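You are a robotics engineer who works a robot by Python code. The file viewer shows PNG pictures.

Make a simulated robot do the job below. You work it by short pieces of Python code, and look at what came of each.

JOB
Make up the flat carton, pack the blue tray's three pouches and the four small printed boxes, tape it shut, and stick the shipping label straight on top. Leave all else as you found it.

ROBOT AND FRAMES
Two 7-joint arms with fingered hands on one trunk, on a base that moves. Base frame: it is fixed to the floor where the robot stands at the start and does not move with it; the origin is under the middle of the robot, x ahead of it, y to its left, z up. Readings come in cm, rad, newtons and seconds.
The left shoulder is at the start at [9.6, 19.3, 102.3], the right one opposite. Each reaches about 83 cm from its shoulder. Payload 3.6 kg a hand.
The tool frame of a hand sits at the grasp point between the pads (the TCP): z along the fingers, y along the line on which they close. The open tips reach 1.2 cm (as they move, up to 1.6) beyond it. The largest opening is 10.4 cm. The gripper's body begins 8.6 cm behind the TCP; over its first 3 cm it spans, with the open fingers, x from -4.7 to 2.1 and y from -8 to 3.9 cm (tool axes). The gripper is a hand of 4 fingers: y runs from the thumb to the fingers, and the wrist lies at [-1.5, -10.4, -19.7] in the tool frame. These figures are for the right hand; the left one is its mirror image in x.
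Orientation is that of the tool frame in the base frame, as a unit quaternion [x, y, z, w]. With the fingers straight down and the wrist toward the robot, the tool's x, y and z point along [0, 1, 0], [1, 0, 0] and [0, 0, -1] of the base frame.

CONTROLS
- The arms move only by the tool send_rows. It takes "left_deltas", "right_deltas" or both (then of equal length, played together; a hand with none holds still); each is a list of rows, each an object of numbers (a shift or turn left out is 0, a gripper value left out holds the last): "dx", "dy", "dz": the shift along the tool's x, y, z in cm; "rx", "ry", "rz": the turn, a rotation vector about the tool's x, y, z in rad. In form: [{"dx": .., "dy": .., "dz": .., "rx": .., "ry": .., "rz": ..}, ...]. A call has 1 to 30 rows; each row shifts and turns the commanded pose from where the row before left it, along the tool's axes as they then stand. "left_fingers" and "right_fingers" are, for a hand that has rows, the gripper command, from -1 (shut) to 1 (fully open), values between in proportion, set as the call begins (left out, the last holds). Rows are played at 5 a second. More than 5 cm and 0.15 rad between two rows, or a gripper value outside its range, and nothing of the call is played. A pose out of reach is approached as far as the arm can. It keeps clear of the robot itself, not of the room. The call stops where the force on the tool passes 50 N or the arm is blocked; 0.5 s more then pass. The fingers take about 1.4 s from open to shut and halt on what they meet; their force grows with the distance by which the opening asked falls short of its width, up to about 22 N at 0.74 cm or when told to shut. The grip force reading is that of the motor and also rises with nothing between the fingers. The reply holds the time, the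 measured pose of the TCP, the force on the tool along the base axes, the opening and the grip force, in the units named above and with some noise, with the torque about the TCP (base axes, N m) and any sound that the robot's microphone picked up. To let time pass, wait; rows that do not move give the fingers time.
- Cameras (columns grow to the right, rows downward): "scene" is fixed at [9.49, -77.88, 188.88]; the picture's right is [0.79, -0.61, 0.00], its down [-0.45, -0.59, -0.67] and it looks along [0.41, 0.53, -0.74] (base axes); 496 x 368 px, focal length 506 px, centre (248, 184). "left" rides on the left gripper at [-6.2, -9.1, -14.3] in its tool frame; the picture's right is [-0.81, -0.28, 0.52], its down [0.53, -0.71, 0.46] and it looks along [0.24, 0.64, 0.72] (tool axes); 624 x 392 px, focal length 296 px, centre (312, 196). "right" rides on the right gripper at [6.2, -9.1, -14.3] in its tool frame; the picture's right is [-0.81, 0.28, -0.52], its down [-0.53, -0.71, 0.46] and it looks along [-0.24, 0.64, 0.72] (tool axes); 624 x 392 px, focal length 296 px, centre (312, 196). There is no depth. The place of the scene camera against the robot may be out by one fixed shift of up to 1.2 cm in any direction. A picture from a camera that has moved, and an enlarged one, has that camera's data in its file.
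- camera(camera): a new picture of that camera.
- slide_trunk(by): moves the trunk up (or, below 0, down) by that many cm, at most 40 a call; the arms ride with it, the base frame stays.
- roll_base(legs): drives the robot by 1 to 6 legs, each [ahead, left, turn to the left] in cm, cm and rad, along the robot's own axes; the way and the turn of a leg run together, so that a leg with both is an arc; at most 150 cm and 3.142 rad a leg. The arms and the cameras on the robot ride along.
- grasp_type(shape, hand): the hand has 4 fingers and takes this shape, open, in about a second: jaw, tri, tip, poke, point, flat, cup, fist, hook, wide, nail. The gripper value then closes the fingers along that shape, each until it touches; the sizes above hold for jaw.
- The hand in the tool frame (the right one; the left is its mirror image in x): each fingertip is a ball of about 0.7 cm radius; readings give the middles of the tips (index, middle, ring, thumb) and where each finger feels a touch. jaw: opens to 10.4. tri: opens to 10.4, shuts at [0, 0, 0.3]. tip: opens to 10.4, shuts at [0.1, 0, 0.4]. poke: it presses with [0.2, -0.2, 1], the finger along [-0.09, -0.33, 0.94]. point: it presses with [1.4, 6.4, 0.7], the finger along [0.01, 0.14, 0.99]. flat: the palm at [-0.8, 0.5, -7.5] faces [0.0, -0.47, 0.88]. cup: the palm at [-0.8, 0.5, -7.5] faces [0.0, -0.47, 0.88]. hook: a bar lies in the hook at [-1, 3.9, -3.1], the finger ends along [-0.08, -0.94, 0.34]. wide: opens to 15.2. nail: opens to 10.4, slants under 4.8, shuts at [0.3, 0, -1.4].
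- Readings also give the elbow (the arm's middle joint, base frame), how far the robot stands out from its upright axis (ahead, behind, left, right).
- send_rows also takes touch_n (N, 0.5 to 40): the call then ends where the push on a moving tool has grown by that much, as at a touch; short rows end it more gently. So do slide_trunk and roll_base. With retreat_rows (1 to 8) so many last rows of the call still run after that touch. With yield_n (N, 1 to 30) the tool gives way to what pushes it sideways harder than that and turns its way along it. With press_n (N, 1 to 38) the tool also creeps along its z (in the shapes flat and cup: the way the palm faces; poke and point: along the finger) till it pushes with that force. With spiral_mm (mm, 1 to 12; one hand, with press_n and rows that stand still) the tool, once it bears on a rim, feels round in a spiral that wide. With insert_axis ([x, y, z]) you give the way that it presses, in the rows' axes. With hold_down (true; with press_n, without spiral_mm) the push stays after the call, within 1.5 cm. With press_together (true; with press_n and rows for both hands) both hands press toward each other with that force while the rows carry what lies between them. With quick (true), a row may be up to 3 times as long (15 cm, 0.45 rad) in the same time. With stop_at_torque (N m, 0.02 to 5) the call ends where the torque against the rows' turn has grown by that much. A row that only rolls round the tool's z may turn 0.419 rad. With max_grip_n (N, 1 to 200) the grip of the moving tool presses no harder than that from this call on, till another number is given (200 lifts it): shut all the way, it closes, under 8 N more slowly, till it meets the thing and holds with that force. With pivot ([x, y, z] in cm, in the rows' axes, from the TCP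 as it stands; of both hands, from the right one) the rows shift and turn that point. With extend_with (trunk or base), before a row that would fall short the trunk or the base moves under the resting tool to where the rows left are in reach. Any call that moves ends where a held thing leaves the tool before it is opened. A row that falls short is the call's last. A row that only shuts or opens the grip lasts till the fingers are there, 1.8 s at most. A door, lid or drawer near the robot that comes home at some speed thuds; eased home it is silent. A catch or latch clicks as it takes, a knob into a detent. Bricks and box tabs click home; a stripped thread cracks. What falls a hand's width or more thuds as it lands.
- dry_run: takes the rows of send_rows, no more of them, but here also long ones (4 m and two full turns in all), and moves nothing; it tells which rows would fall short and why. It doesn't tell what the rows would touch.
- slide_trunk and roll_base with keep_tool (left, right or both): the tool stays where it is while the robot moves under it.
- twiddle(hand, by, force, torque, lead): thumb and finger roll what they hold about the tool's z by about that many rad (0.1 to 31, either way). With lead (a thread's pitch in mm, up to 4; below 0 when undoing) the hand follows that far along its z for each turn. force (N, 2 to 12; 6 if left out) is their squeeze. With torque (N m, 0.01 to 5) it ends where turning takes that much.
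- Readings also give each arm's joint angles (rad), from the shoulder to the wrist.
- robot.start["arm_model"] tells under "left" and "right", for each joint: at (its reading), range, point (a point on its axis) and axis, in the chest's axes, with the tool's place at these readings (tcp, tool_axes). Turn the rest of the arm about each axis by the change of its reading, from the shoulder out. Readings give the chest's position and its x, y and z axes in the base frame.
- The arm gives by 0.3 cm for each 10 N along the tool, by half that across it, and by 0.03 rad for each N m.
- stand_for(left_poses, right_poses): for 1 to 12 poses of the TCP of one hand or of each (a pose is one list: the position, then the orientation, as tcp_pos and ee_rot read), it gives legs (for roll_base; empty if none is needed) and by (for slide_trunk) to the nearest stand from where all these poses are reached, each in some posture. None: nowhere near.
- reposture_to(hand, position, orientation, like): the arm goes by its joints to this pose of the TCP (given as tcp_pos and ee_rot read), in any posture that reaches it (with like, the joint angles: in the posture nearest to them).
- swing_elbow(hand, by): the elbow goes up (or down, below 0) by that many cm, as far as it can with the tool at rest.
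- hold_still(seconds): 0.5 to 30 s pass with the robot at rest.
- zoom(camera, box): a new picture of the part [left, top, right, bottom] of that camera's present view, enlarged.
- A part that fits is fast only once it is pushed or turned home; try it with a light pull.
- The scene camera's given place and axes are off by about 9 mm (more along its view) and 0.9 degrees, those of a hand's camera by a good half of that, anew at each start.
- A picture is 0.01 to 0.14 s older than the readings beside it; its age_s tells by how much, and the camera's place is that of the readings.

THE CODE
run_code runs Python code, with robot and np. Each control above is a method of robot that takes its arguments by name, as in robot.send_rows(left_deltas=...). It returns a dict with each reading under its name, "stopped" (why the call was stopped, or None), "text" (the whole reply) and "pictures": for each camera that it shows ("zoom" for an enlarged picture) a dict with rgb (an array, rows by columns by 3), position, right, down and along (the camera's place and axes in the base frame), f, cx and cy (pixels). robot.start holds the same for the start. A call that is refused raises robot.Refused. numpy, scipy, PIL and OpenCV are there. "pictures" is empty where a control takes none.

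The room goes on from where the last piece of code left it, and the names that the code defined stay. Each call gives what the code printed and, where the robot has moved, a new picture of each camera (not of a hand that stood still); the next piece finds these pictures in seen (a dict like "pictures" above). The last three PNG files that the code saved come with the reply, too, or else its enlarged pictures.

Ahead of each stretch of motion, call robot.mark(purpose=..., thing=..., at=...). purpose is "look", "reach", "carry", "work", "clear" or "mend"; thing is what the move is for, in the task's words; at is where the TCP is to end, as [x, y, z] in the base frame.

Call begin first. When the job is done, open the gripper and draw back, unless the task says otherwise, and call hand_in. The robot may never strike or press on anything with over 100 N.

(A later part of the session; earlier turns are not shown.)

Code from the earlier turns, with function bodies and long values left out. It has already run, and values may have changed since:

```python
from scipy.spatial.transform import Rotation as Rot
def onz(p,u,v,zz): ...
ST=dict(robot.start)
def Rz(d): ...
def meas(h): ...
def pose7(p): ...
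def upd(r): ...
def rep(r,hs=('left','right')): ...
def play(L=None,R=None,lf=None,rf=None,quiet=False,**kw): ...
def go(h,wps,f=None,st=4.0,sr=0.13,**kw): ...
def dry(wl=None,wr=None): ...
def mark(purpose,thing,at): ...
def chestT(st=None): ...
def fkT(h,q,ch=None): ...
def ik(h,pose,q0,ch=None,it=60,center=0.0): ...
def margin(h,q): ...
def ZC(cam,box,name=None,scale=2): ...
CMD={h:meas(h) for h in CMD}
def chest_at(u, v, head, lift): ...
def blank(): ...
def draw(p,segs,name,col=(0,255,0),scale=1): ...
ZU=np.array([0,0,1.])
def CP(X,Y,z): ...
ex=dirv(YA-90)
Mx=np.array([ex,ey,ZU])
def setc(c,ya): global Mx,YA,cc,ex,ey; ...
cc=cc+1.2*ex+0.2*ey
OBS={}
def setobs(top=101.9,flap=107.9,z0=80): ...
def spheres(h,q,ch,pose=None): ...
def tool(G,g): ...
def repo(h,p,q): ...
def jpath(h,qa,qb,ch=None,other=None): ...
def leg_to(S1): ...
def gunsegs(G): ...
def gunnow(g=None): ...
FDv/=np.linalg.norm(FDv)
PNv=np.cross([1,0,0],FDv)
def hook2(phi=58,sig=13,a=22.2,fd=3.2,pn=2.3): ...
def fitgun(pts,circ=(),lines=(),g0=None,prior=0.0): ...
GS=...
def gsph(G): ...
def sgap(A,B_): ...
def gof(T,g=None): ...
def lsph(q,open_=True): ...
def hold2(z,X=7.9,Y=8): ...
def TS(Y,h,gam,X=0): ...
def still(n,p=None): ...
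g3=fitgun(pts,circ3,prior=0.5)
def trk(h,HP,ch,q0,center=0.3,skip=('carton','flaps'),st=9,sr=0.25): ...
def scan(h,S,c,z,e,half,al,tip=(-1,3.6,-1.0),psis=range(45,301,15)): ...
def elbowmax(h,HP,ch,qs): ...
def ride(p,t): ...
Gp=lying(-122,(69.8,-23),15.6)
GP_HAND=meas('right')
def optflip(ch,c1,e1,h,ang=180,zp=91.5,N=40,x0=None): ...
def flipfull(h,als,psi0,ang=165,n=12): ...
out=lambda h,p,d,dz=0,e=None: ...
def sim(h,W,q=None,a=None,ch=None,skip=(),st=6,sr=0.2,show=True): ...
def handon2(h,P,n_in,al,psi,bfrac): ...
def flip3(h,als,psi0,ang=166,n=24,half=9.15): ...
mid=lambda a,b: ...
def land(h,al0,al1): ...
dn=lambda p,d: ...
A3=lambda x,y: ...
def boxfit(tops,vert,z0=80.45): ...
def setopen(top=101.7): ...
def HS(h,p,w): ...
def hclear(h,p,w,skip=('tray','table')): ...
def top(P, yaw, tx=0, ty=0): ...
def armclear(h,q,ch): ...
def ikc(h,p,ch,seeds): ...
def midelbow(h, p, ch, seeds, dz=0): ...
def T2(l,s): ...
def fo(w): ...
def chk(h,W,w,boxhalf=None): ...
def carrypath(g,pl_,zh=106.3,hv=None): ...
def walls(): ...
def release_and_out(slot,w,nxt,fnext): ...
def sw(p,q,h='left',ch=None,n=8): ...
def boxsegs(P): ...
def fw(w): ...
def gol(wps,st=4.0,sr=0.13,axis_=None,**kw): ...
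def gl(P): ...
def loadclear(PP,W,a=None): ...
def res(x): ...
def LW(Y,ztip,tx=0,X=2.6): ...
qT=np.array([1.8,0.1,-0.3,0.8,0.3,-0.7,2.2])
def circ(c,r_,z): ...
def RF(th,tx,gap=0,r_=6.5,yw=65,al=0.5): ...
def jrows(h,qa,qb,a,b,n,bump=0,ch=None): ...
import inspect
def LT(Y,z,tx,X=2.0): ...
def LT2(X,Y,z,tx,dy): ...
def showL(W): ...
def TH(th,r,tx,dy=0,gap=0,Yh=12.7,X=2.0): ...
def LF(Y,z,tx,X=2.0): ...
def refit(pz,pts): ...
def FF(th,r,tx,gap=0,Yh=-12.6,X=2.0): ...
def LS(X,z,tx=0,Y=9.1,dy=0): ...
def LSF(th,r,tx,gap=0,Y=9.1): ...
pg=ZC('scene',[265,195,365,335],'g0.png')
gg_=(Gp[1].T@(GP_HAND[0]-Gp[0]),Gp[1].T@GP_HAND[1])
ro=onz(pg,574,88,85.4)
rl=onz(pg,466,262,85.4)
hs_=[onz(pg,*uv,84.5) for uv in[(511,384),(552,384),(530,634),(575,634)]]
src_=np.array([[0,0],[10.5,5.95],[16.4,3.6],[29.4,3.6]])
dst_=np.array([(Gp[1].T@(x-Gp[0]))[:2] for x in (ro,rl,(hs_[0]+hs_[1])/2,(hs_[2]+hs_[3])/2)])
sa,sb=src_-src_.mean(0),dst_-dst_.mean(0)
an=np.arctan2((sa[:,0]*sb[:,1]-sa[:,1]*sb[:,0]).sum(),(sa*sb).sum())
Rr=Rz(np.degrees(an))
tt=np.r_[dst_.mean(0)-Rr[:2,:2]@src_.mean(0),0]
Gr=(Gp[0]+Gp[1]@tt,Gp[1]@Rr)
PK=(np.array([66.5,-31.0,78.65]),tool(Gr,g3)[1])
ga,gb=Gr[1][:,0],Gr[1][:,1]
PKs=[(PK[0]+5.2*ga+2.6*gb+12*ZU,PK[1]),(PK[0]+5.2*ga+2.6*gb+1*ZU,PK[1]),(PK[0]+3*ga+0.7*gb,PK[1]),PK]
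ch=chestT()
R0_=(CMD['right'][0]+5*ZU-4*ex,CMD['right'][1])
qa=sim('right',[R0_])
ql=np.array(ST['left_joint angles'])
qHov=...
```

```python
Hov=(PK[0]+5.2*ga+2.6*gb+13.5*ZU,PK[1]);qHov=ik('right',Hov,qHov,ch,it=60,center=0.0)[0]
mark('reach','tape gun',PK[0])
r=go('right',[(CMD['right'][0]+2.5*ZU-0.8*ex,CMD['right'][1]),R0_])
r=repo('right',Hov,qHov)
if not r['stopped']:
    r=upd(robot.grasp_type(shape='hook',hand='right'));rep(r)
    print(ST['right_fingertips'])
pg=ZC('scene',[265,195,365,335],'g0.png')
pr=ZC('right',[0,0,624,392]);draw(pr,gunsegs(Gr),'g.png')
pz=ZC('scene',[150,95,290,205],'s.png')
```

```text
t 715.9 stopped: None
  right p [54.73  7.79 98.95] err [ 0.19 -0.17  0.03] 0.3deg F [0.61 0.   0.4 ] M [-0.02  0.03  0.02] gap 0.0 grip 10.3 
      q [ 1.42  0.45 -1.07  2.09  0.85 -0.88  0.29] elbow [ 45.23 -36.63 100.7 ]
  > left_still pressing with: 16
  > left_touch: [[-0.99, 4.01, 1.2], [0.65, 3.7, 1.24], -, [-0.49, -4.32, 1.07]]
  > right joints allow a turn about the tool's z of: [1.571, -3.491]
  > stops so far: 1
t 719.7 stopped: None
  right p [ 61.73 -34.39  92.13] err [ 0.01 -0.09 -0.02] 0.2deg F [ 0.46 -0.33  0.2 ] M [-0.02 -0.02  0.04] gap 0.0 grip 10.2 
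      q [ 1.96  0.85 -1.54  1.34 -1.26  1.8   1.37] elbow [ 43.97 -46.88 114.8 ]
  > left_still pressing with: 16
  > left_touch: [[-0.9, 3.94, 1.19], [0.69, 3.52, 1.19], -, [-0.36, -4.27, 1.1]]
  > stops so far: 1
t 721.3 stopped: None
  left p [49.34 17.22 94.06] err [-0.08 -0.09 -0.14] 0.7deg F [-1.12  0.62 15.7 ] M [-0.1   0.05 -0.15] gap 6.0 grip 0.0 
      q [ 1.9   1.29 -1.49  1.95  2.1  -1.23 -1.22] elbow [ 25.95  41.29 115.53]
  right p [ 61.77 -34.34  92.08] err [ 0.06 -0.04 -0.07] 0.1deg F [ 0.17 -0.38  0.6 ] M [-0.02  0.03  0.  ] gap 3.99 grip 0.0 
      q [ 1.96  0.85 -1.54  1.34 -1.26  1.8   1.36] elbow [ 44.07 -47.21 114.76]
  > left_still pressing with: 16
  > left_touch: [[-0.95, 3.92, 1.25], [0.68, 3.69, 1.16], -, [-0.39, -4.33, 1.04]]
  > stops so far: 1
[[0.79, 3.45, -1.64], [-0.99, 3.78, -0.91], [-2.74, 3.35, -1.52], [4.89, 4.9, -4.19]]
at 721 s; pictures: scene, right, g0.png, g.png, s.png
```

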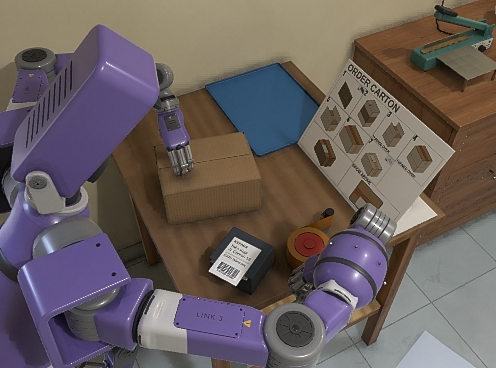

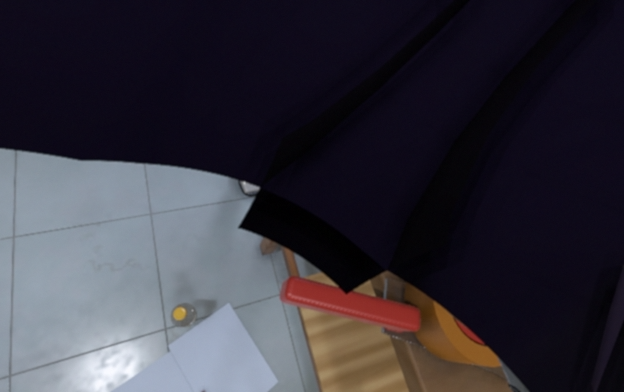

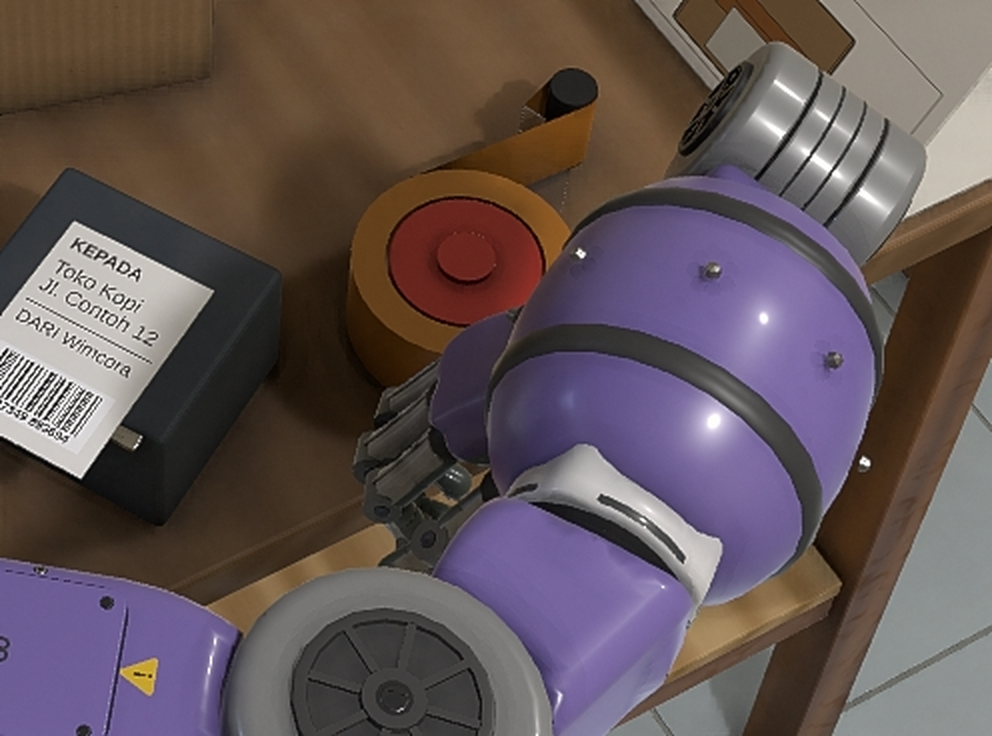

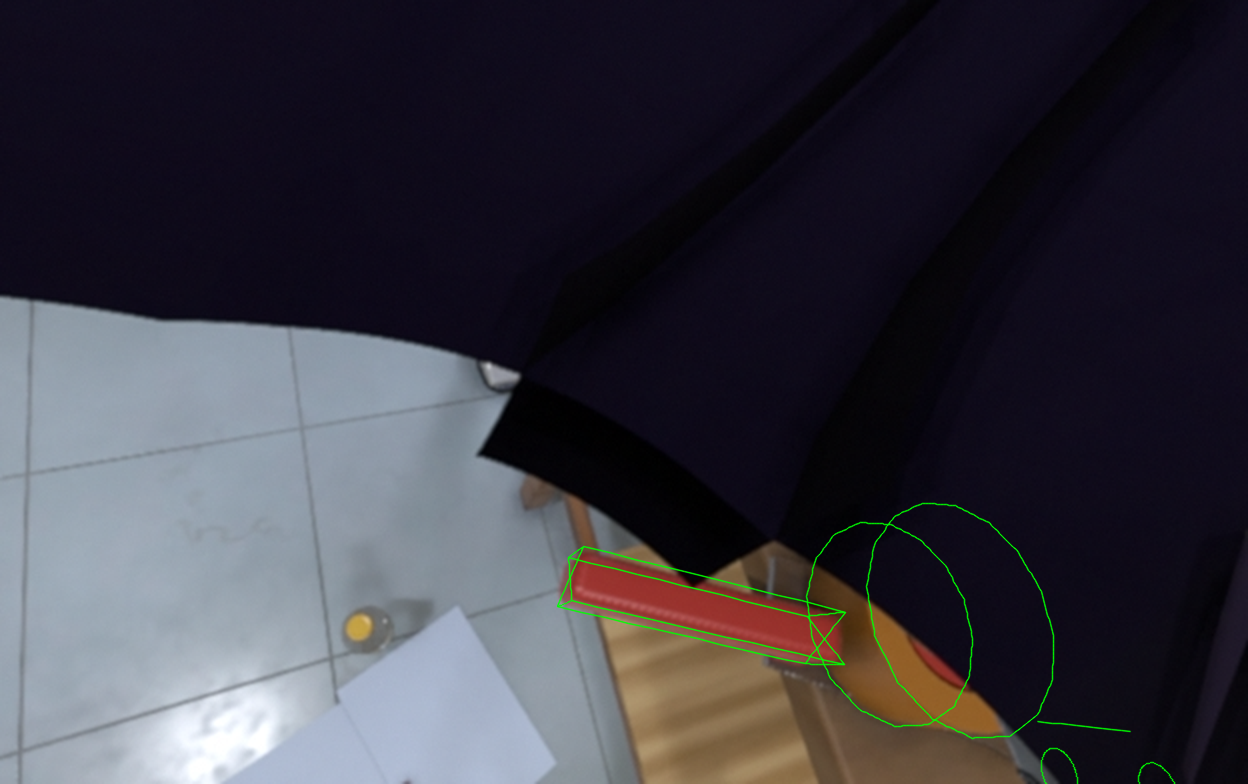

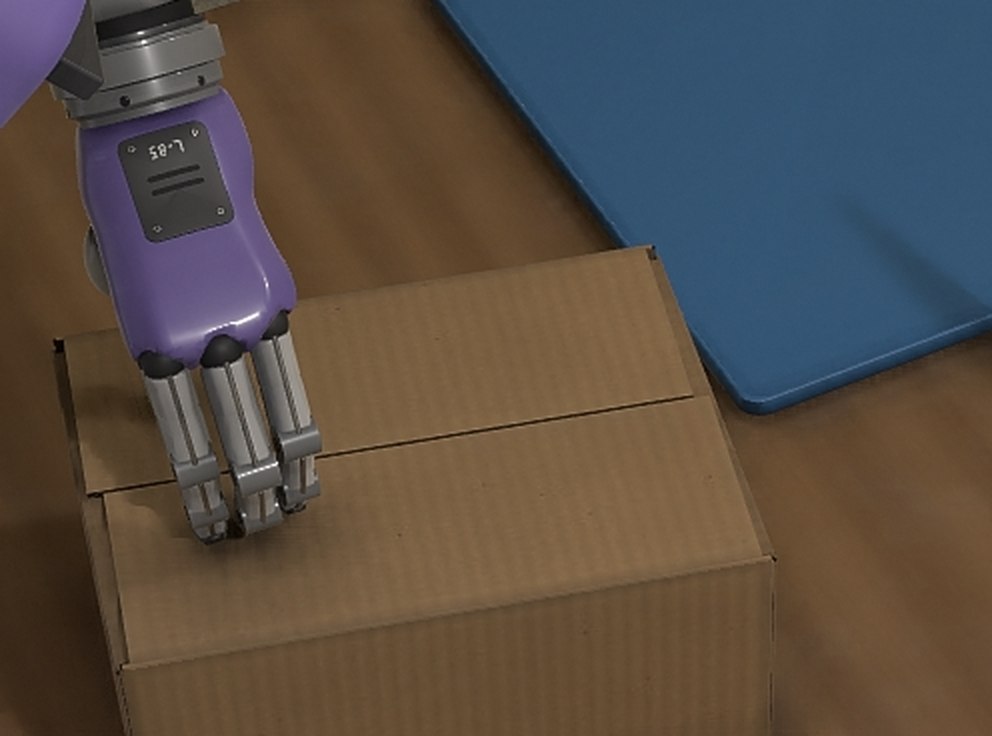

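```python
FT=np.array(ST['right_fingertips'])
for w in PKs:
    print([ (Gr[1].T@(w[0]+w[1]@t-Gr[0])).round(1).tolist() for t in FT],'palm',(Gr[1].T@(w[0]+w[1]@np.array([-0.8,0.5,-7.5])-Gr[0])).round(1), 'ring v %.1f'%((w[0]+w[1]@FT[2])[1]))
dry(None,PKs[1:]);blank()
```

```text
[[29.6, 8.6, -8.8], [28.1, 8.4, -7.7], [26.3, 7.8, -8.0], [32.7, 11.3, -11.7]] palm [ 27.3   6.4 -14.7] ring v -29.8
[[29.6, 8.6, 2.2], [28.1, 8.4, 3.3], [26.3, 7.8, 3.0], [32.7, 11.3, -0.7]] palm [27.3  6.4 -3.7] ring v -29.8
[[27.4, 6.7, 3.2], [25.9, 6.5, 4.3], [24.1, 5.9, 4.0], [30.5, 9.4, 0.3]] palm [25.1  4.5 -2.7] ring v -28.8
[[24.4, 6.0, 3.2], [22.9, 5.8, 4.3], [21.1, 5.2, 4.0], [27.5, 8.7, 0.3]] palm [22.1  3.8 -2.7] ring v -26.5
every row is in reach
right fingertips at the last pose, as now bent (base frame): [[57.6, -39.2, 79.6], [58.7, -38.0, 78.5], [60.4, -37.0, 78.8], [53.5, -39.9, 82.6]]
at 721 s; pictures: scene, x.png
```

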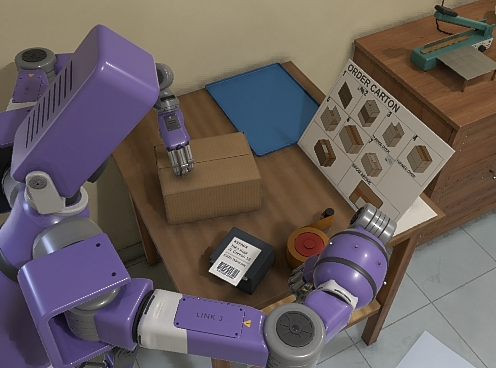

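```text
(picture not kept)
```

```python
r=go('right',[(PK[0]+4.6*ga+2.0*gb+3.5*ZU,PK[1])],st=3.5)
r=go('right',[(PK[0]+4.2*ga+1.7*gb+1.0*ZU,PK[1]),PKs[2],PK],st=1.0,touch_n=4)
pg=ZC('scene',[265,195,365,335],'g0.png');draw(pg,gunsegs(Gr),'g.png')
```

```text
t 722.4 stopped: None
  right p [ 62.55 -34.19  82.51] err [ 0.02 -0.12  0.36] 0.1deg F [-0.56  0.92  0.3 ] M [-0.04 -0.03 -0.04] gap 3.99 grip 0.0 
      q [ 1.79  0.76 -1.58  1.17 -1.34  1.65  1.24] elbow [ 45.21 -44.55 110.37]
  > left_still pressing with: 16
  > left_touch: [[-1.01, 4.11, 1.02], [0.69, 3.76, 1.33], -, [-0.32, -4.15, 1.16]]
  > right joints allow a turn about the tool's z of: [1.571, -4.538]
  > stops so far: 1
t 725.9 stopped: None
  right p [ 66.54 -31.03  78.56] err [ 0.04 -0.03 -0.09] 0.1deg F [ 0.12 -0.08 -0.3 ] M [-0.01  0.02 -0.02] gap 3.99 grip 0.0 
      q [ 1.75  0.5  -1.58  0.78 -1.36  1.63  1.09] elbow [ 48.06 -37.65 108.21]
  > left_still pressing with: 16
  > left_touch: [[-1.02, 3.95, 1.15], [0.7, 3.72, 1.16], -, [-0.39, -4.22, 1.23]]
  > right joints allow a turn about the tool's z of: [1.571, -4.538]
  > stops so far: 1
at 726 s; pictures: scene, right, g0.png, g.png
```

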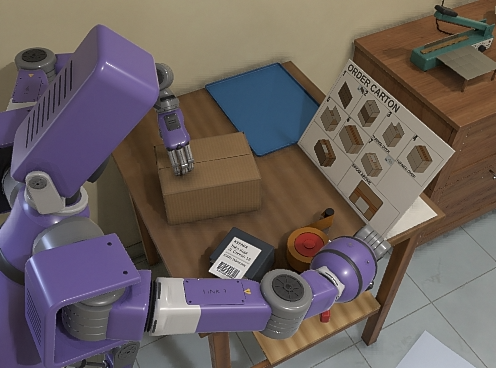

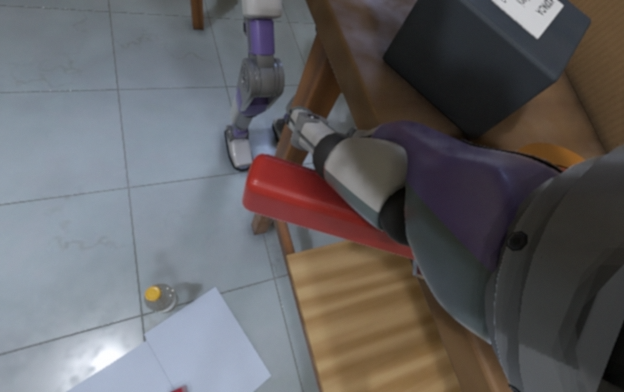

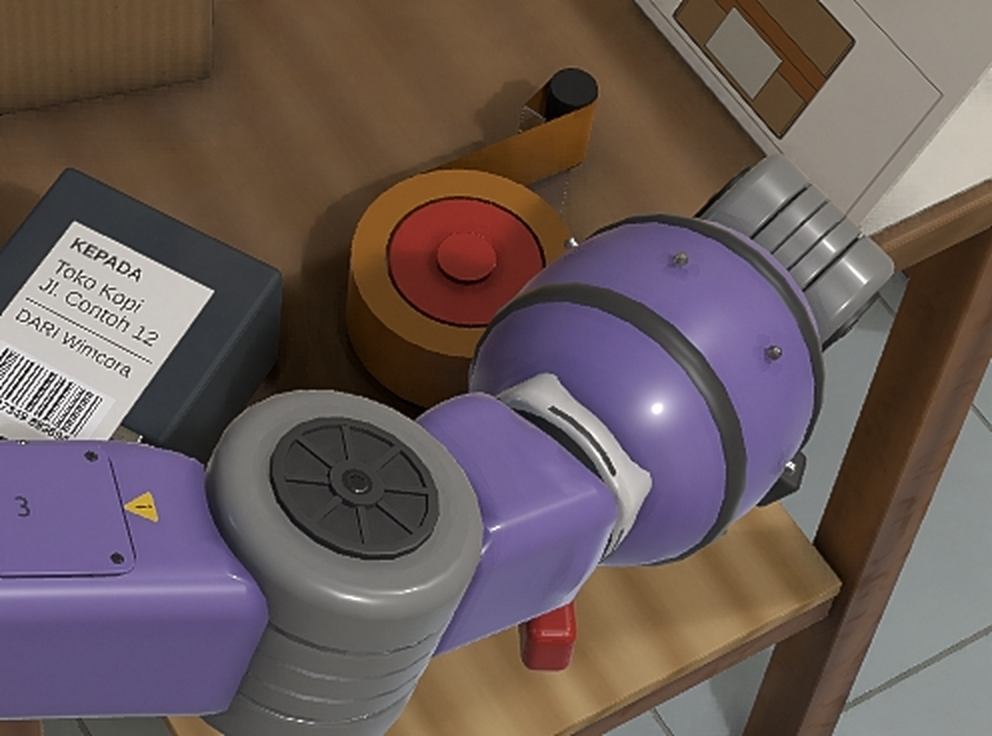

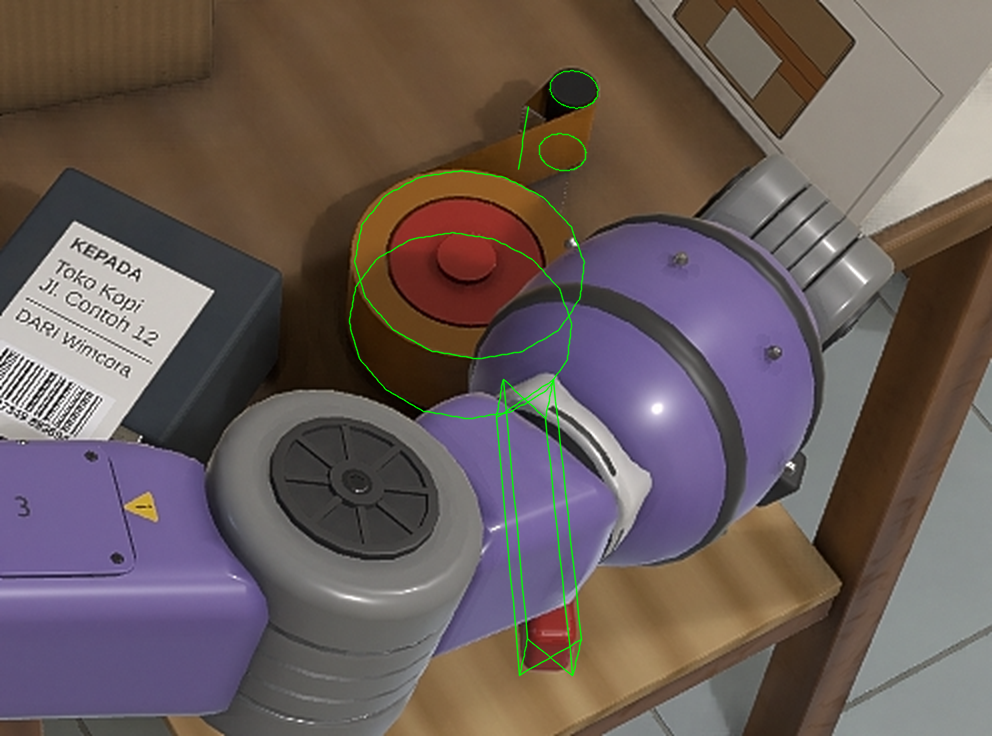

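```python
r=play(R=still(9),rf=-1,max_grip_n=200)
print(ST['right_fingertips'])
pg=ZC('scene',[265,195,365,335],'g0.png');draw(pg,gunsegs(gunnow(g3)),'g.png')
pr=ZC('right',[180,60,520,330]);draw(pr,gunsegs(gunnow(g3)),'r.png')
```

```text
t 729.1 stopped: None
  right p [ 66.58 -30.96  78.49] err [ 0.08  0.04 -0.16] 0.4deg F [-1.17  0.31  0.4 ] M [0.26 0.05 0.17] gap 1.92 grip 21.8 
      q [ 1.74  0.5  -1.58  0.76 -1.36  1.64  1.08] elbow [ 48.29 -37.72 108.15]
  > left_mean force: [-0.49, 0.47, 16.58]
  > left_still pressing with: 16
  > left_touch: [[-1.02, 3.96, 1.13], [0.76, 3.57, 1.17], -, [-0.32, -4.27, 1.12]]
  > right_mean force: [-0.23, 0.76, 0.07]
  > right_touch: [[0.69, 0.89, -3.29], [-0.91, 0.71, -3.66], [-2.6, 0.36, -4.03], [2.87, 0.4, -6.2]]
  > right joints allow a turn about the tool's z of: [1.571, -4.538]
  > stops so far: 1
[[0.71, 1.24, -3.07], [-1.06, 0.71, -3.2], [-2.75, 0.37, -3.58], [5.06, 4.82, -4.26]]
at 729 s; pictures: scene, right, g0.png, g.png, r.png
```

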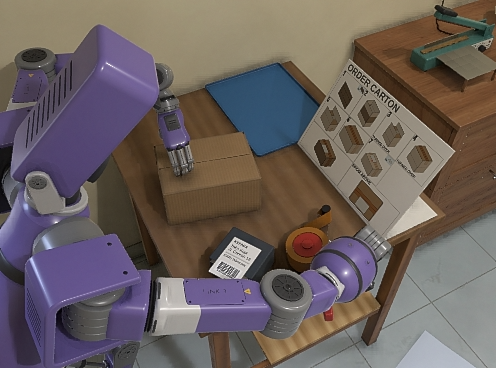

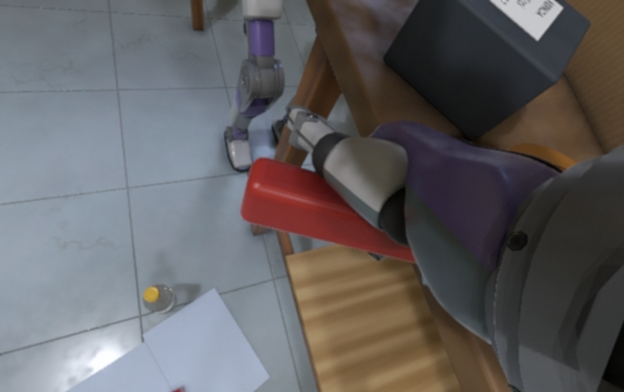

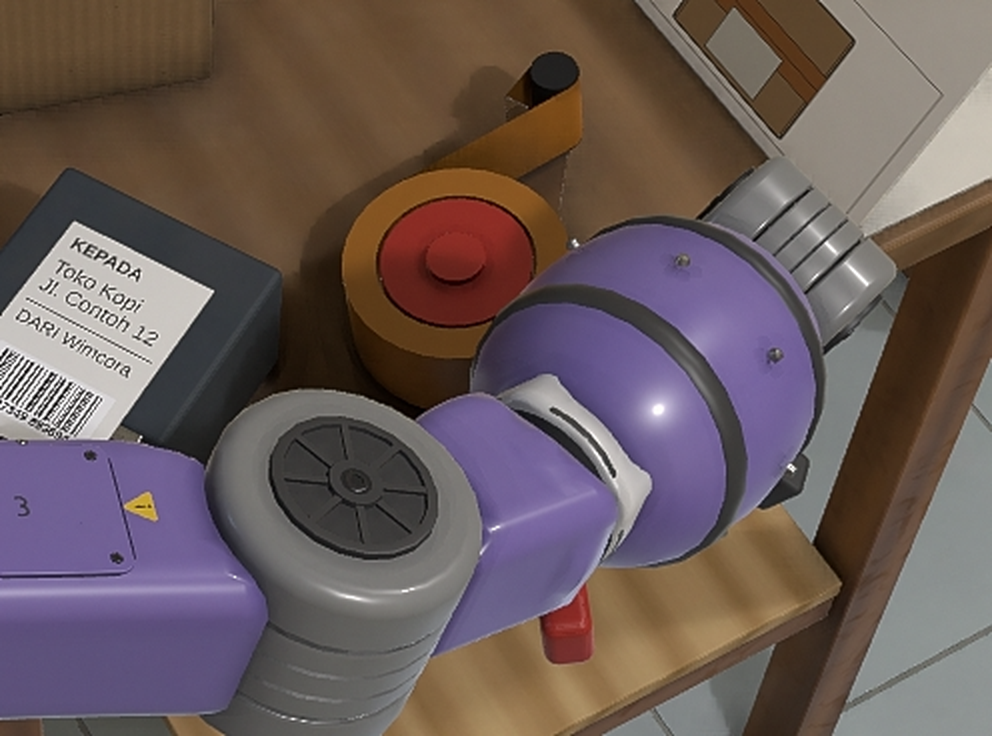

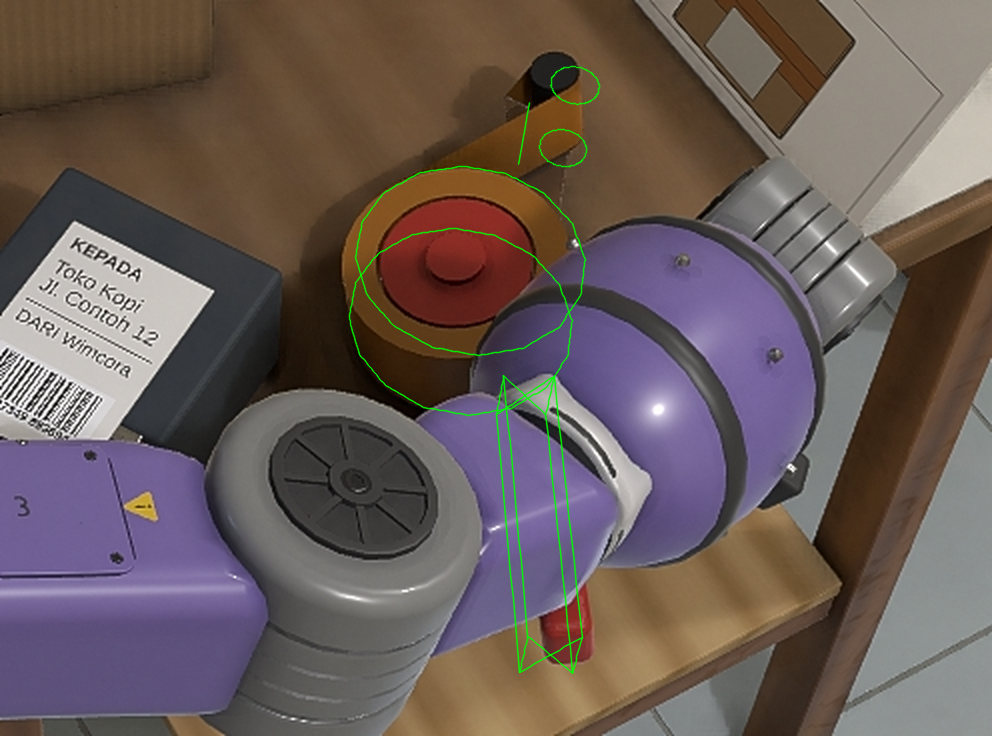

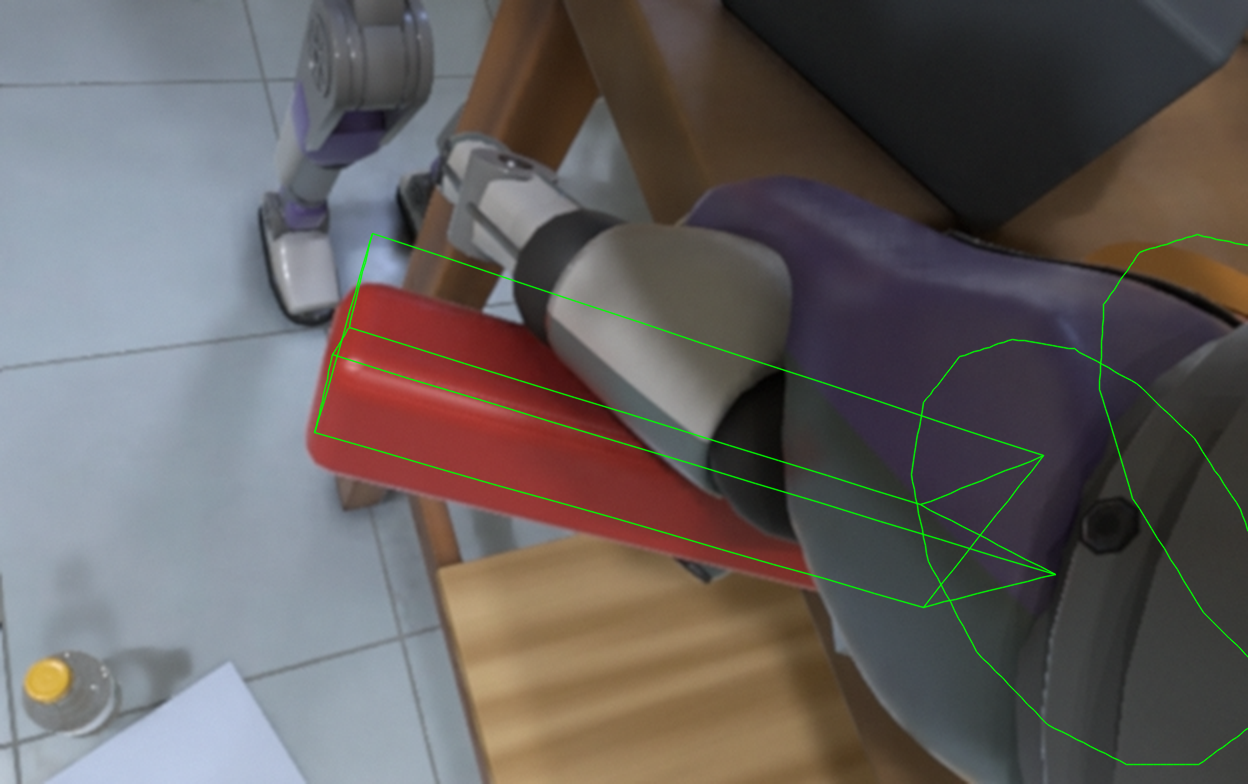

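```python
g5=fitgun([(pg,(553,71),(0,0,-2.55)),(pg,(456,262),(10.5,5.95,-2.55)),(pg,(571,628),(29.2,3.6,-1.65))],
  circ=[(pg,[(343,270),(455,168),(450,357),(380,190),(530,190),(380,335)],(10.5,5.95,-2.55,5.4))],
  lines=[(pr,[(330,470),(800,587)],((16.4,2.6,1.5),(29.4,2.6,1.5))),(pr,[(385,284),(520,323)],((16.4,4.6,-1.5),(29.4,4.6,-1.5)))],g0=g3)
print(g5[0],np.degrees(Rot.from_matrix(g5[1]).as_euler('ZXY')));g_act=g5
draw(pg,gunsegs(gunnow()),'g.png');draw(pr,gunsegs(gunnow()),'r.png')
pz=ZC('scene',[150,95,290,205],'s.png')
P=refit(pz,[('seam far',(692,396),93.0),('seam near',(104,493),93.0),('R near',(121,666),92.9),('R far',(766,557),92.9),('L far',(648,248),92.9),('L near',(66,338),92.9),('corner FR',(775,558),92.4),('corner FL',(657,252),92.4),('corner NL',(55,345),92.4),('corner NR',(116,672),92.4)])
```

```text
shift [-0.14 -0.42 -0.17] rot [ 7.6 -0.3 -3.3] res [-0.12  0.05  0.07 -0.08 -0.1  -0.02  0.    0.02  0.06  0.14  0.1   0.04 -0.11  0.17 -0.03  0.02 -0.   -0.   -0.  ]
[24.79  3.4   4.85] [13.22  4.84 13.15]
seam far [  0.24 -11.79  93.  ]
seam near [-0.78 11.84 93.  ]
R near [-9.82 11.84 92.9 ]
R far [ -8.87 -12.98  92.9 ]
L far [  9.4  -11.63  92.9 ]
L near [ 8.46 12.76 92.9 ]
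corner FR [ -8.53 -13.41  92.4 ]
corner FL [  9.63 -12.05  92.4 ]
corner NL [ 8.67 13.27 92.4 ]
corner NR [-9.64 12.08 92.4 ]
at 729 s; pictures: g.png, r.png, s.png
```

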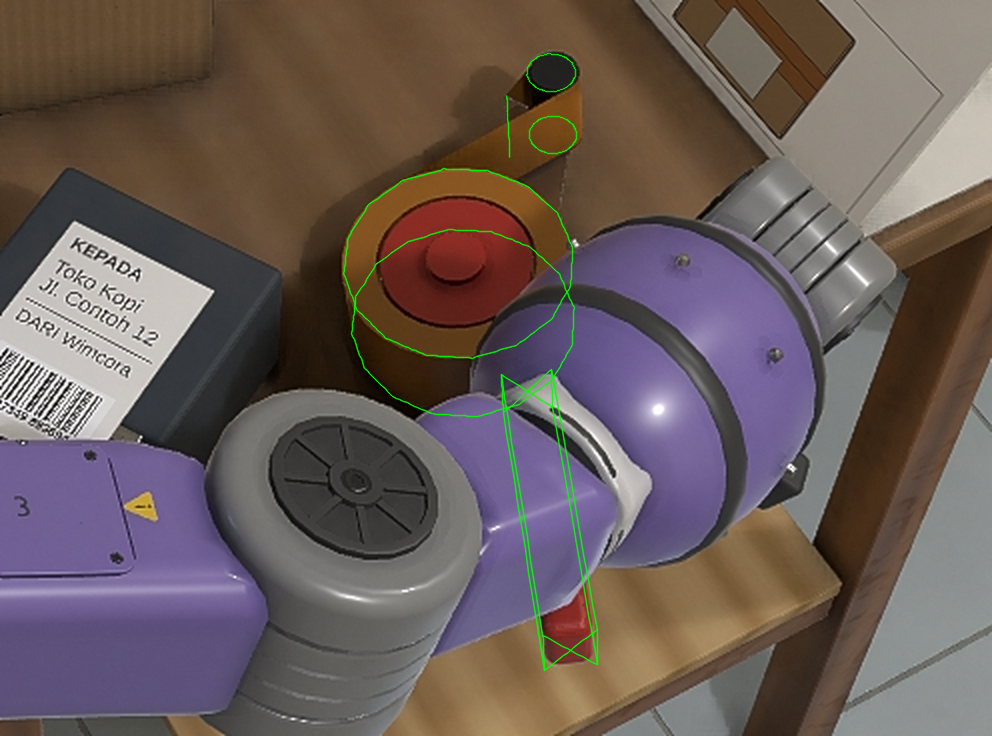

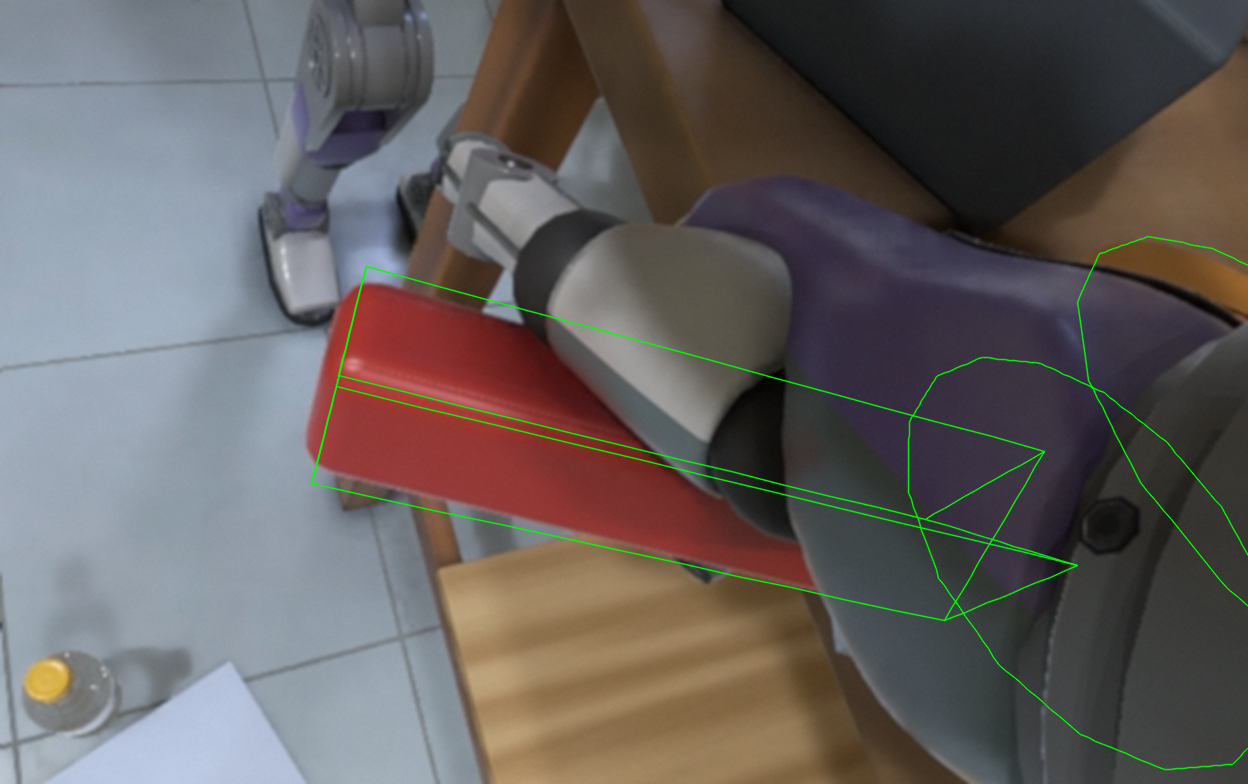

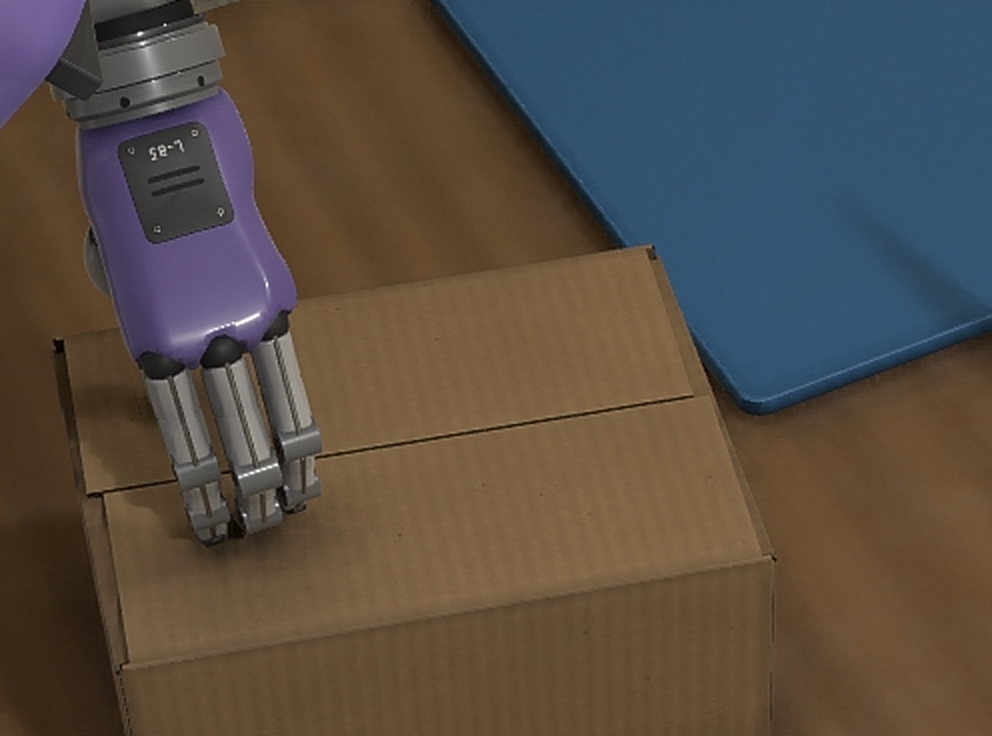

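```python
setc(CP(-0.22,0,0),164.6);setobs(93.0,None);OBS['tray']=((90.8,39.3,81),0,(15.2,19.8,1.0));print(cc)
HPs=[TS(-17,-2,113),TS(-14.2,-5.2,113),TS(-14.2,0.5,110),TS(-12,1.2,106),TS(-6,1.2,93),TS(0,1.2,80),TS(6,1.2,67),TS(12.8,1.2,54),TS(15.1,0,42),TS(14.2,-5,38),TS(13.3,-5,52)]
for head,dist,lat in[(26.6,62.5,2.6),(22,62.5,2.6),(22,59,2.6),(18,60,2.6),(15,60,5),(15,57,8),(10,57,12)]:
    St=np.r_[(cc-Rz(head)@np.array([dist,lat,0]))[:2],head];cht=chest_at(*St,15)
    x=trk('right',HPs,cht,qT)
    ql2=ik('left',meas('left'),ql,cht,it=60,center=0.1)
    print(St.round(1),x and (x[0],x[1],x[2][0].round(1),x[2][7].round(1),x[2][-2].round(1)),'L',ql2[0].round(1),'%.2f'%margin('left',ql2[0]),ql2[2][3].round(0))
```

```text
[57.05 14.81  0.  ]
[  2.3 -15.5  26.6] (0.2, (6.3, 'label', 4), array([ 1.8,  0.1, -0.3,  0.5,  0.9, -0.4,  1.7]), array([ 1. , -0.2, -1. ,  1.9, -1.1, -0.9,  2.3]), array([ 1. , -0.1, -1.3,  1.7, -1.5, -0.9,  2.6])) L [ 2.   0.4 -1.4  0.9  2.1 -1.6 -1.6] 0.42 [ 23.  27. 114.]
[  0.1 -11.   22. ] None L [ 1.9  0.4 -1.4  1.   2.1 -1.5 -1.5] 0.49 [ 23.  31. 113.]
[ 3.3 -9.7 22. ] (0.24, (4.7, 'label', 4), array([ 1.7,  0.1, -0.3,  0.7,  0.8, -0.5,  1.8]), array([ 0.8, -0.2, -1.1,  2.1, -1. , -0.8,  2.2]), array([ 0.8, -0. , -1.3,  1.9, -1.6, -0.8,  2.6])) L [ 1.9  0.6 -1.4  1.3  2.1 -1.4 -1.4] 0.56 [ 23.  34. 113.]
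[ 0.8 -6.2 18. ] None L [ 1.9  0.6 -1.4  1.3  2.1 -1.4 -1.3] 0.60 [ 24.  36. 113.]
[ 0.4 -5.5 15. ] None L [ 1.9  0.6 -1.4  1.3  2.1 -1.4 -1.3] 0.62 [ 24.  37. 113.]
[ 4.1 -7.7 15. ] (0.21, (5.4, 'label', 4), array([ 1.7,  0. , -0.4,  0.6,  1. , -0.5,  1.7]), array([ 0.8, -0.2, -1.1,  2.1, -1. , -0.8,  2.1]), array([ 0.8, -0.1, -1.4,  1.9, -1.6, -0.7,  2.6])) L [ 1.9  0.8 -1.4  1.5  2.1 -1.4 -1.3] 0.64 [ 25.  38. 113.]
[ 3.  -6.9 10. ] None L [ 1.9  0.9 -1.4  1.6  2.1 -1.3 -1.2] 0.67 [ 25.  39. 113.]
at 729 s; pictures: none, as the robot has not moved
```

```python
R2=Mx.T@np.array([[0.73,-0.23,-0.65],[-0.15,-0.97,0.17],[-0.67,-0.02,-0.74]]);R2=Rot.from_matrix(R2).as_matrix()
HPs=[TS(-15.5,-2,112),TS(-14.2,-5.2,113),TS(-14.2,0.5,110),TS(-12,1.2,106),TS(-6,1.2,93),TS(0,1.2,80),TS(6,1.2,67),TS(12.8,1.2,54),TS(15.1,0,42),TS(14.2,-5,38),TS(13.3,-5,52)]
r=robot.stand_for(right_poses=[pose7(p) for p in HPs]);print(r['text'] if isinstance(r,dict) else r)
for St in [(11.6,-8.4,4.2),(9,-10,10),(7,-10,12),(6,-12,18),(5,-13,22),(4,-15,26),(7,-14,14),(8,-14,4),(6,-6,4)]:
    cht=chest_at(*St,15);x=trk('right',HPs,cht,qT)
    ql2=ik('left',meas('left'),ql,cht,it=60,center=0.1);ql3=ik('left',hold2(93.6,7.8,9),ql2[0],cht,it=80,center=0.1)
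    if x is None: print(St,None);continue
    torso=np.array([(*(cht[0]+cht[1]@np.array([0,0,dz])),12) for dz in(-10,0,10,20,30)])
    def rs_(q): 
        p,R_=fkT('right',q,cht)[:2];return np.r_[spheres('right',q,cht)[5:],HS('right',(p,R_),2),gsph(gof((p,R_)))]
    l3=np.r_[spheres('left',ql3[0],cht),HS('left',hold2(93.6,7.8,9),0)]
    print(St,x[0],x[1],x[2][0].round(1),x[2][7].round(1),x[2][-2].round(1),'torso',min(sgap(rs_(q),torso) for q in x[2]),'Lgap',[sgap(rs_(q),l3) for q in x[2][5:]],'Lm %.2f'%margin('left',ql3[0]),ql3[2][3].round(0))
```

```text
legs: [[0.0, 0.0, 0.524]]
by: 0.0
(11.6, -8.4, 4.2) 0.06 (3.5, 'label', 4) [ 1.5 -0.1 -0.5  1.1  0.5 -0.6  2.1] [ 0.7 -0.3 -1.4  2.  -1.1 -0.8  2.2] [ 0.7 -0.2 -1.6  1.8 -1.7 -0.7  2.6] torso -1.2 Lgap [7.7, 3.3, 1.7, 0.2, 3.3, 2.9] Lm 0.41 [ 19.  43. 116.]
(9, -10, 10) 0.09 (4.2, 'label', 4) [ 1.6 -0.1 -0.4  1.   0.6 -0.6  2.1] [ 0.8 -0.3 -1.3  2.  -1.1 -0.9  2.2] [ 0.8 -0.2 -1.6  1.8 -1.6 -0.8  2.6] torso 1.2 Lgap [7.7, 3.3, 2.9, 0.4, 4.2, 2.9] Lm 0.46 [ 18.  41. 114.]
(7, -10, 12) 0.13 (5.1, 'label', 4) [ 1.6 -0.  -0.4  0.9  0.6 -0.5  2. ] [ 0.8 -0.3 -1.3  2.  -1.  -0.8  2.2] [ 0.8 -0.2 -1.5  1.8 -1.6 -0.8  2.6] torso 2.4 Lgap [7.7, 3.3, 3.1, 0.8, 4.6, 2.9] Lm 0.50 [ 18.  40. 113.]
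(6, -12, 18) 0.15 (4.9, 'label', 4) [ 1.6  0.  -0.3  0.9  0.6 -0.6  2. ] [ 0.9 -0.2 -1.2  2.  -1.1 -0.9  2.3] [ 0.9 -0.2 -1.5  1.7 -1.6 -0.9  2.6] torso 4.4 Lgap [7.7, 3.3, 3.1, 0.9, 4.6, 2.9] Lm 0.53 [ 18.  37. 112.]
(5, -13, 22) 0.18 (4.8, 'label', 4) [ 1.6  0.  -0.2  0.9  0.5 -0.6  1.9] [ 0.9 -0.2 -1.1  2.  -1.1 -0.9  2.3] [ 0.9 -0.1 -1.4  1.7 -1.5 -0.9  2.6] torso 5.6 Lgap [7.7, 3.3, 3.1, 1.6, 3.8, 2.9] Lm 0.56 [ 19.  35. 111.]
(4, -15, 26) 0.2 (5.2, 'label', 4) [ 1.6  0.1 -0.2  0.9  0.5 -0.6  1.9] [ 1.  -0.2 -1.1  1.9 -1.1 -0.9  2.3] [ 0.9 -0.1 -1.4  1.7 -1.5 -0.9  2.6] torso 7.3 Lgap [7.7, 3.3, 3.1, -0.6, 1.3, 2.2] Lm 0.53 [ 20.  31. 111.]
(7, -14, 14) 0.07 (5.8, 'label', 4) [ 1.6 -0.1 -0.4  0.8  0.6 -0.5  2. ] [ 1.  -0.3 -1.3  1.8 -1.1 -0.9  2.4] [ 0.9 -0.3 -1.5  1.6 -1.6 -0.9  2.6] torso 4.2 Lgap [7.7, 3.3, 3.1, -0.6, 3.7, 2.9] Lm 0.48 [ 18.  36. 112.]
(8, -14, 4) None
(6, -6, 4) 0.14 (6.6, 'label', 4) [ 1.8 -0.1 -0.7  0.6  1.1 -0.4  1.8] [ 0.8 -0.3 -1.3  2.1 -0.9 -0.7  2.1] [ 0.7 -0.1 -1.5  1.9 -1.6 -0.6  2.6] torso 0.2 Lgap [7.7, 3.3, 3.1, 3.1, 4.6, 2.9] Lm 0.47 [ 19.  44. 114.]
at 729 s; pictures: scene
```

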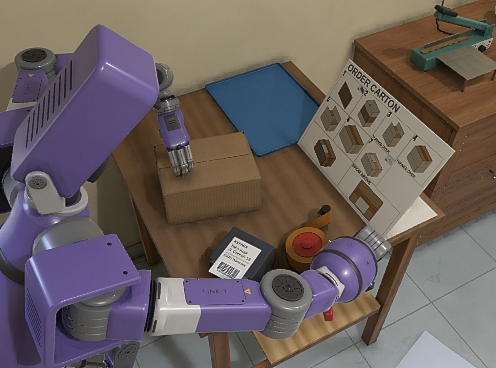

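```python
def evalS(St,HPs=HPs):
    cht=chest_at(*St,15);x=trk('right',HPs,cht,qT)
    if x is None: print(St,None);return
    ql2=ik('left',meas('left'),ql,cht,it=60,center=0.1);ql3=ik('left',hold2(93.6,7.8,9),ql2[0],cht,it=80,center=0.1)
    torso=np.array([(*(cht[0]+cht[1]@np.array([0,0,dz])),12) for dz in(-10,0,10,20,30)])
    def rs_(q): 
        p,R_=fkT('right',q,cht)[:2];return np.r_[spheres('right',q,cht)[5:],HS('right',(p,R_),2),gsph(gof((p,R_)))]
    l3=np.r_[spheres('left',ql3[0],cht),HS('left',hold2(93.6,7.8,9),0)]
    print(St,x[0],x[1],x[2][1].round(1),x[2][7].round(1),x[2][-2].round(1),'torso',min(sgap(rs_(q),torso) for q in x[2]),'Lgap',[sgap(rs_(q),l3) for q in x[2][5:]],'Lm %.2f'%margin('left',ql3[0]),ql3[2][3].round(0))
    return x
for St in [(2.3,-15.5,26.6),(3.3,-9.7,22),(3,-11,24),(2,-11,26),(2.5,-10,28),(3,-12,28),(4,-10,18)]: evalS(St)
```

```text
(2.3, -15.5, 26.6) 0.2 (6.3, 'label', 4) [ 1.6  0.1 -0.2  0.8  0.6 -0.5  1.8] [ 1.  -0.2 -1.   1.9 -1.1 -0.9  2.3] [ 1.  -0.1 -1.3  1.7 -1.5 -0.9  2.6] torso 8.3 Lgap [7.7, 3.3, 2.1, -3.2, -0.9, 0.2] Lm 0.45 [ 21.  28. 112.]
(3.3, -9.7, 22) 0.24 (4.7, 'label', 4) [ 1.5  0.1 -0.2  0.9  0.7 -0.6  1.8] [ 0.8 -0.2 -1.1  2.1 -1.  -0.8  2.2] [ 0.8 -0.  -1.3  1.9 -1.6 -0.8  2.6] torso 4.9 Lgap [7.7, 3.3, 3.1, 3.6, 4.6, 2.9] Lm 0.59 [ 18.  38. 111.]
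(3, -11, 24) 0.24 (4.8, 'label', 4) [ 1.5  0.1 -0.2  0.9  0.6 -0.6  1.8] [ 0.9 -0.2 -1.   2.1 -1.  -0.8  2.2] [ 0.8 -0.  -1.3  1.8 -1.6 -0.8  2.6] torso 5.8 Lgap [7.7, 3.3, 3.1, 3.2, 4.0, 2.9] Lm 0.59 [ 18.  36. 111.]
(2, -11, 26) 0.26 (5.1, 'label', 4) [ 1.5  0.1 -0.2  0.9  0.7 -0.6  1.8] [ 0.9 -0.1 -1.   2.1 -1.  -0.8  2.2] [ 0.8 -0.  -1.3  1.9 -1.6 -0.8  2.6] torso 6.4 Lgap [7.7, 3.3, 3.1, 2.0, 3.1, 2.9] Lm 0.61 [ 19.  34. 111.]
(2.5, -10, 28) 0.29 (4.1, 'label', 4) [ 1.4  0.2 -0.1  1.   0.6 -0.6  1.8] [ 0.8 -0.1 -1.   2.1 -1.  -0.8  2.1] [ 0.8  0.  -1.2  1.9 -1.6 -0.8  2.5] torso 5.8 Lgap [7.7, 3.3, 3.1, 2.8, 3.6, 2.9] Lm 0.62 [ 19.  35. 111.]
(3, -12, 28) 0.26 (4.3, 'label', 4) [ 1.4  0.1 -0.1  1.   0.6 -0.6  1.8] [ 0.9 -0.1 -1.   2.1 -1.  -0.8  2.2] [ 0.8 -0.  -1.3  1.8 -1.6 -0.9  2.6] torso 6.6 Lgap [7.7, 3.3, 3.1, 1.2, 2.5, 2.9] Lm 0.58 [ 19.  33. 111.]
(4, -10, 18) 0.2 (5.4, 'label', 4) [ 1.5  0.  -0.3  0.9  0.7 -0.5  1.9] [ 0.9 -0.2 -1.1  2.  -1.  -0.8  2.2] [ 0.8 -0.1 -1.4  1.8 -1.6 -0.8  2.6] torso 4.4 Lgap [7.7, 3.3, 3.1, 2.5, 4.6, 2.9] Lm 0.56 [ 18.  39. 111.]
at 729 s; pictures: none, as the robot has not moved
```

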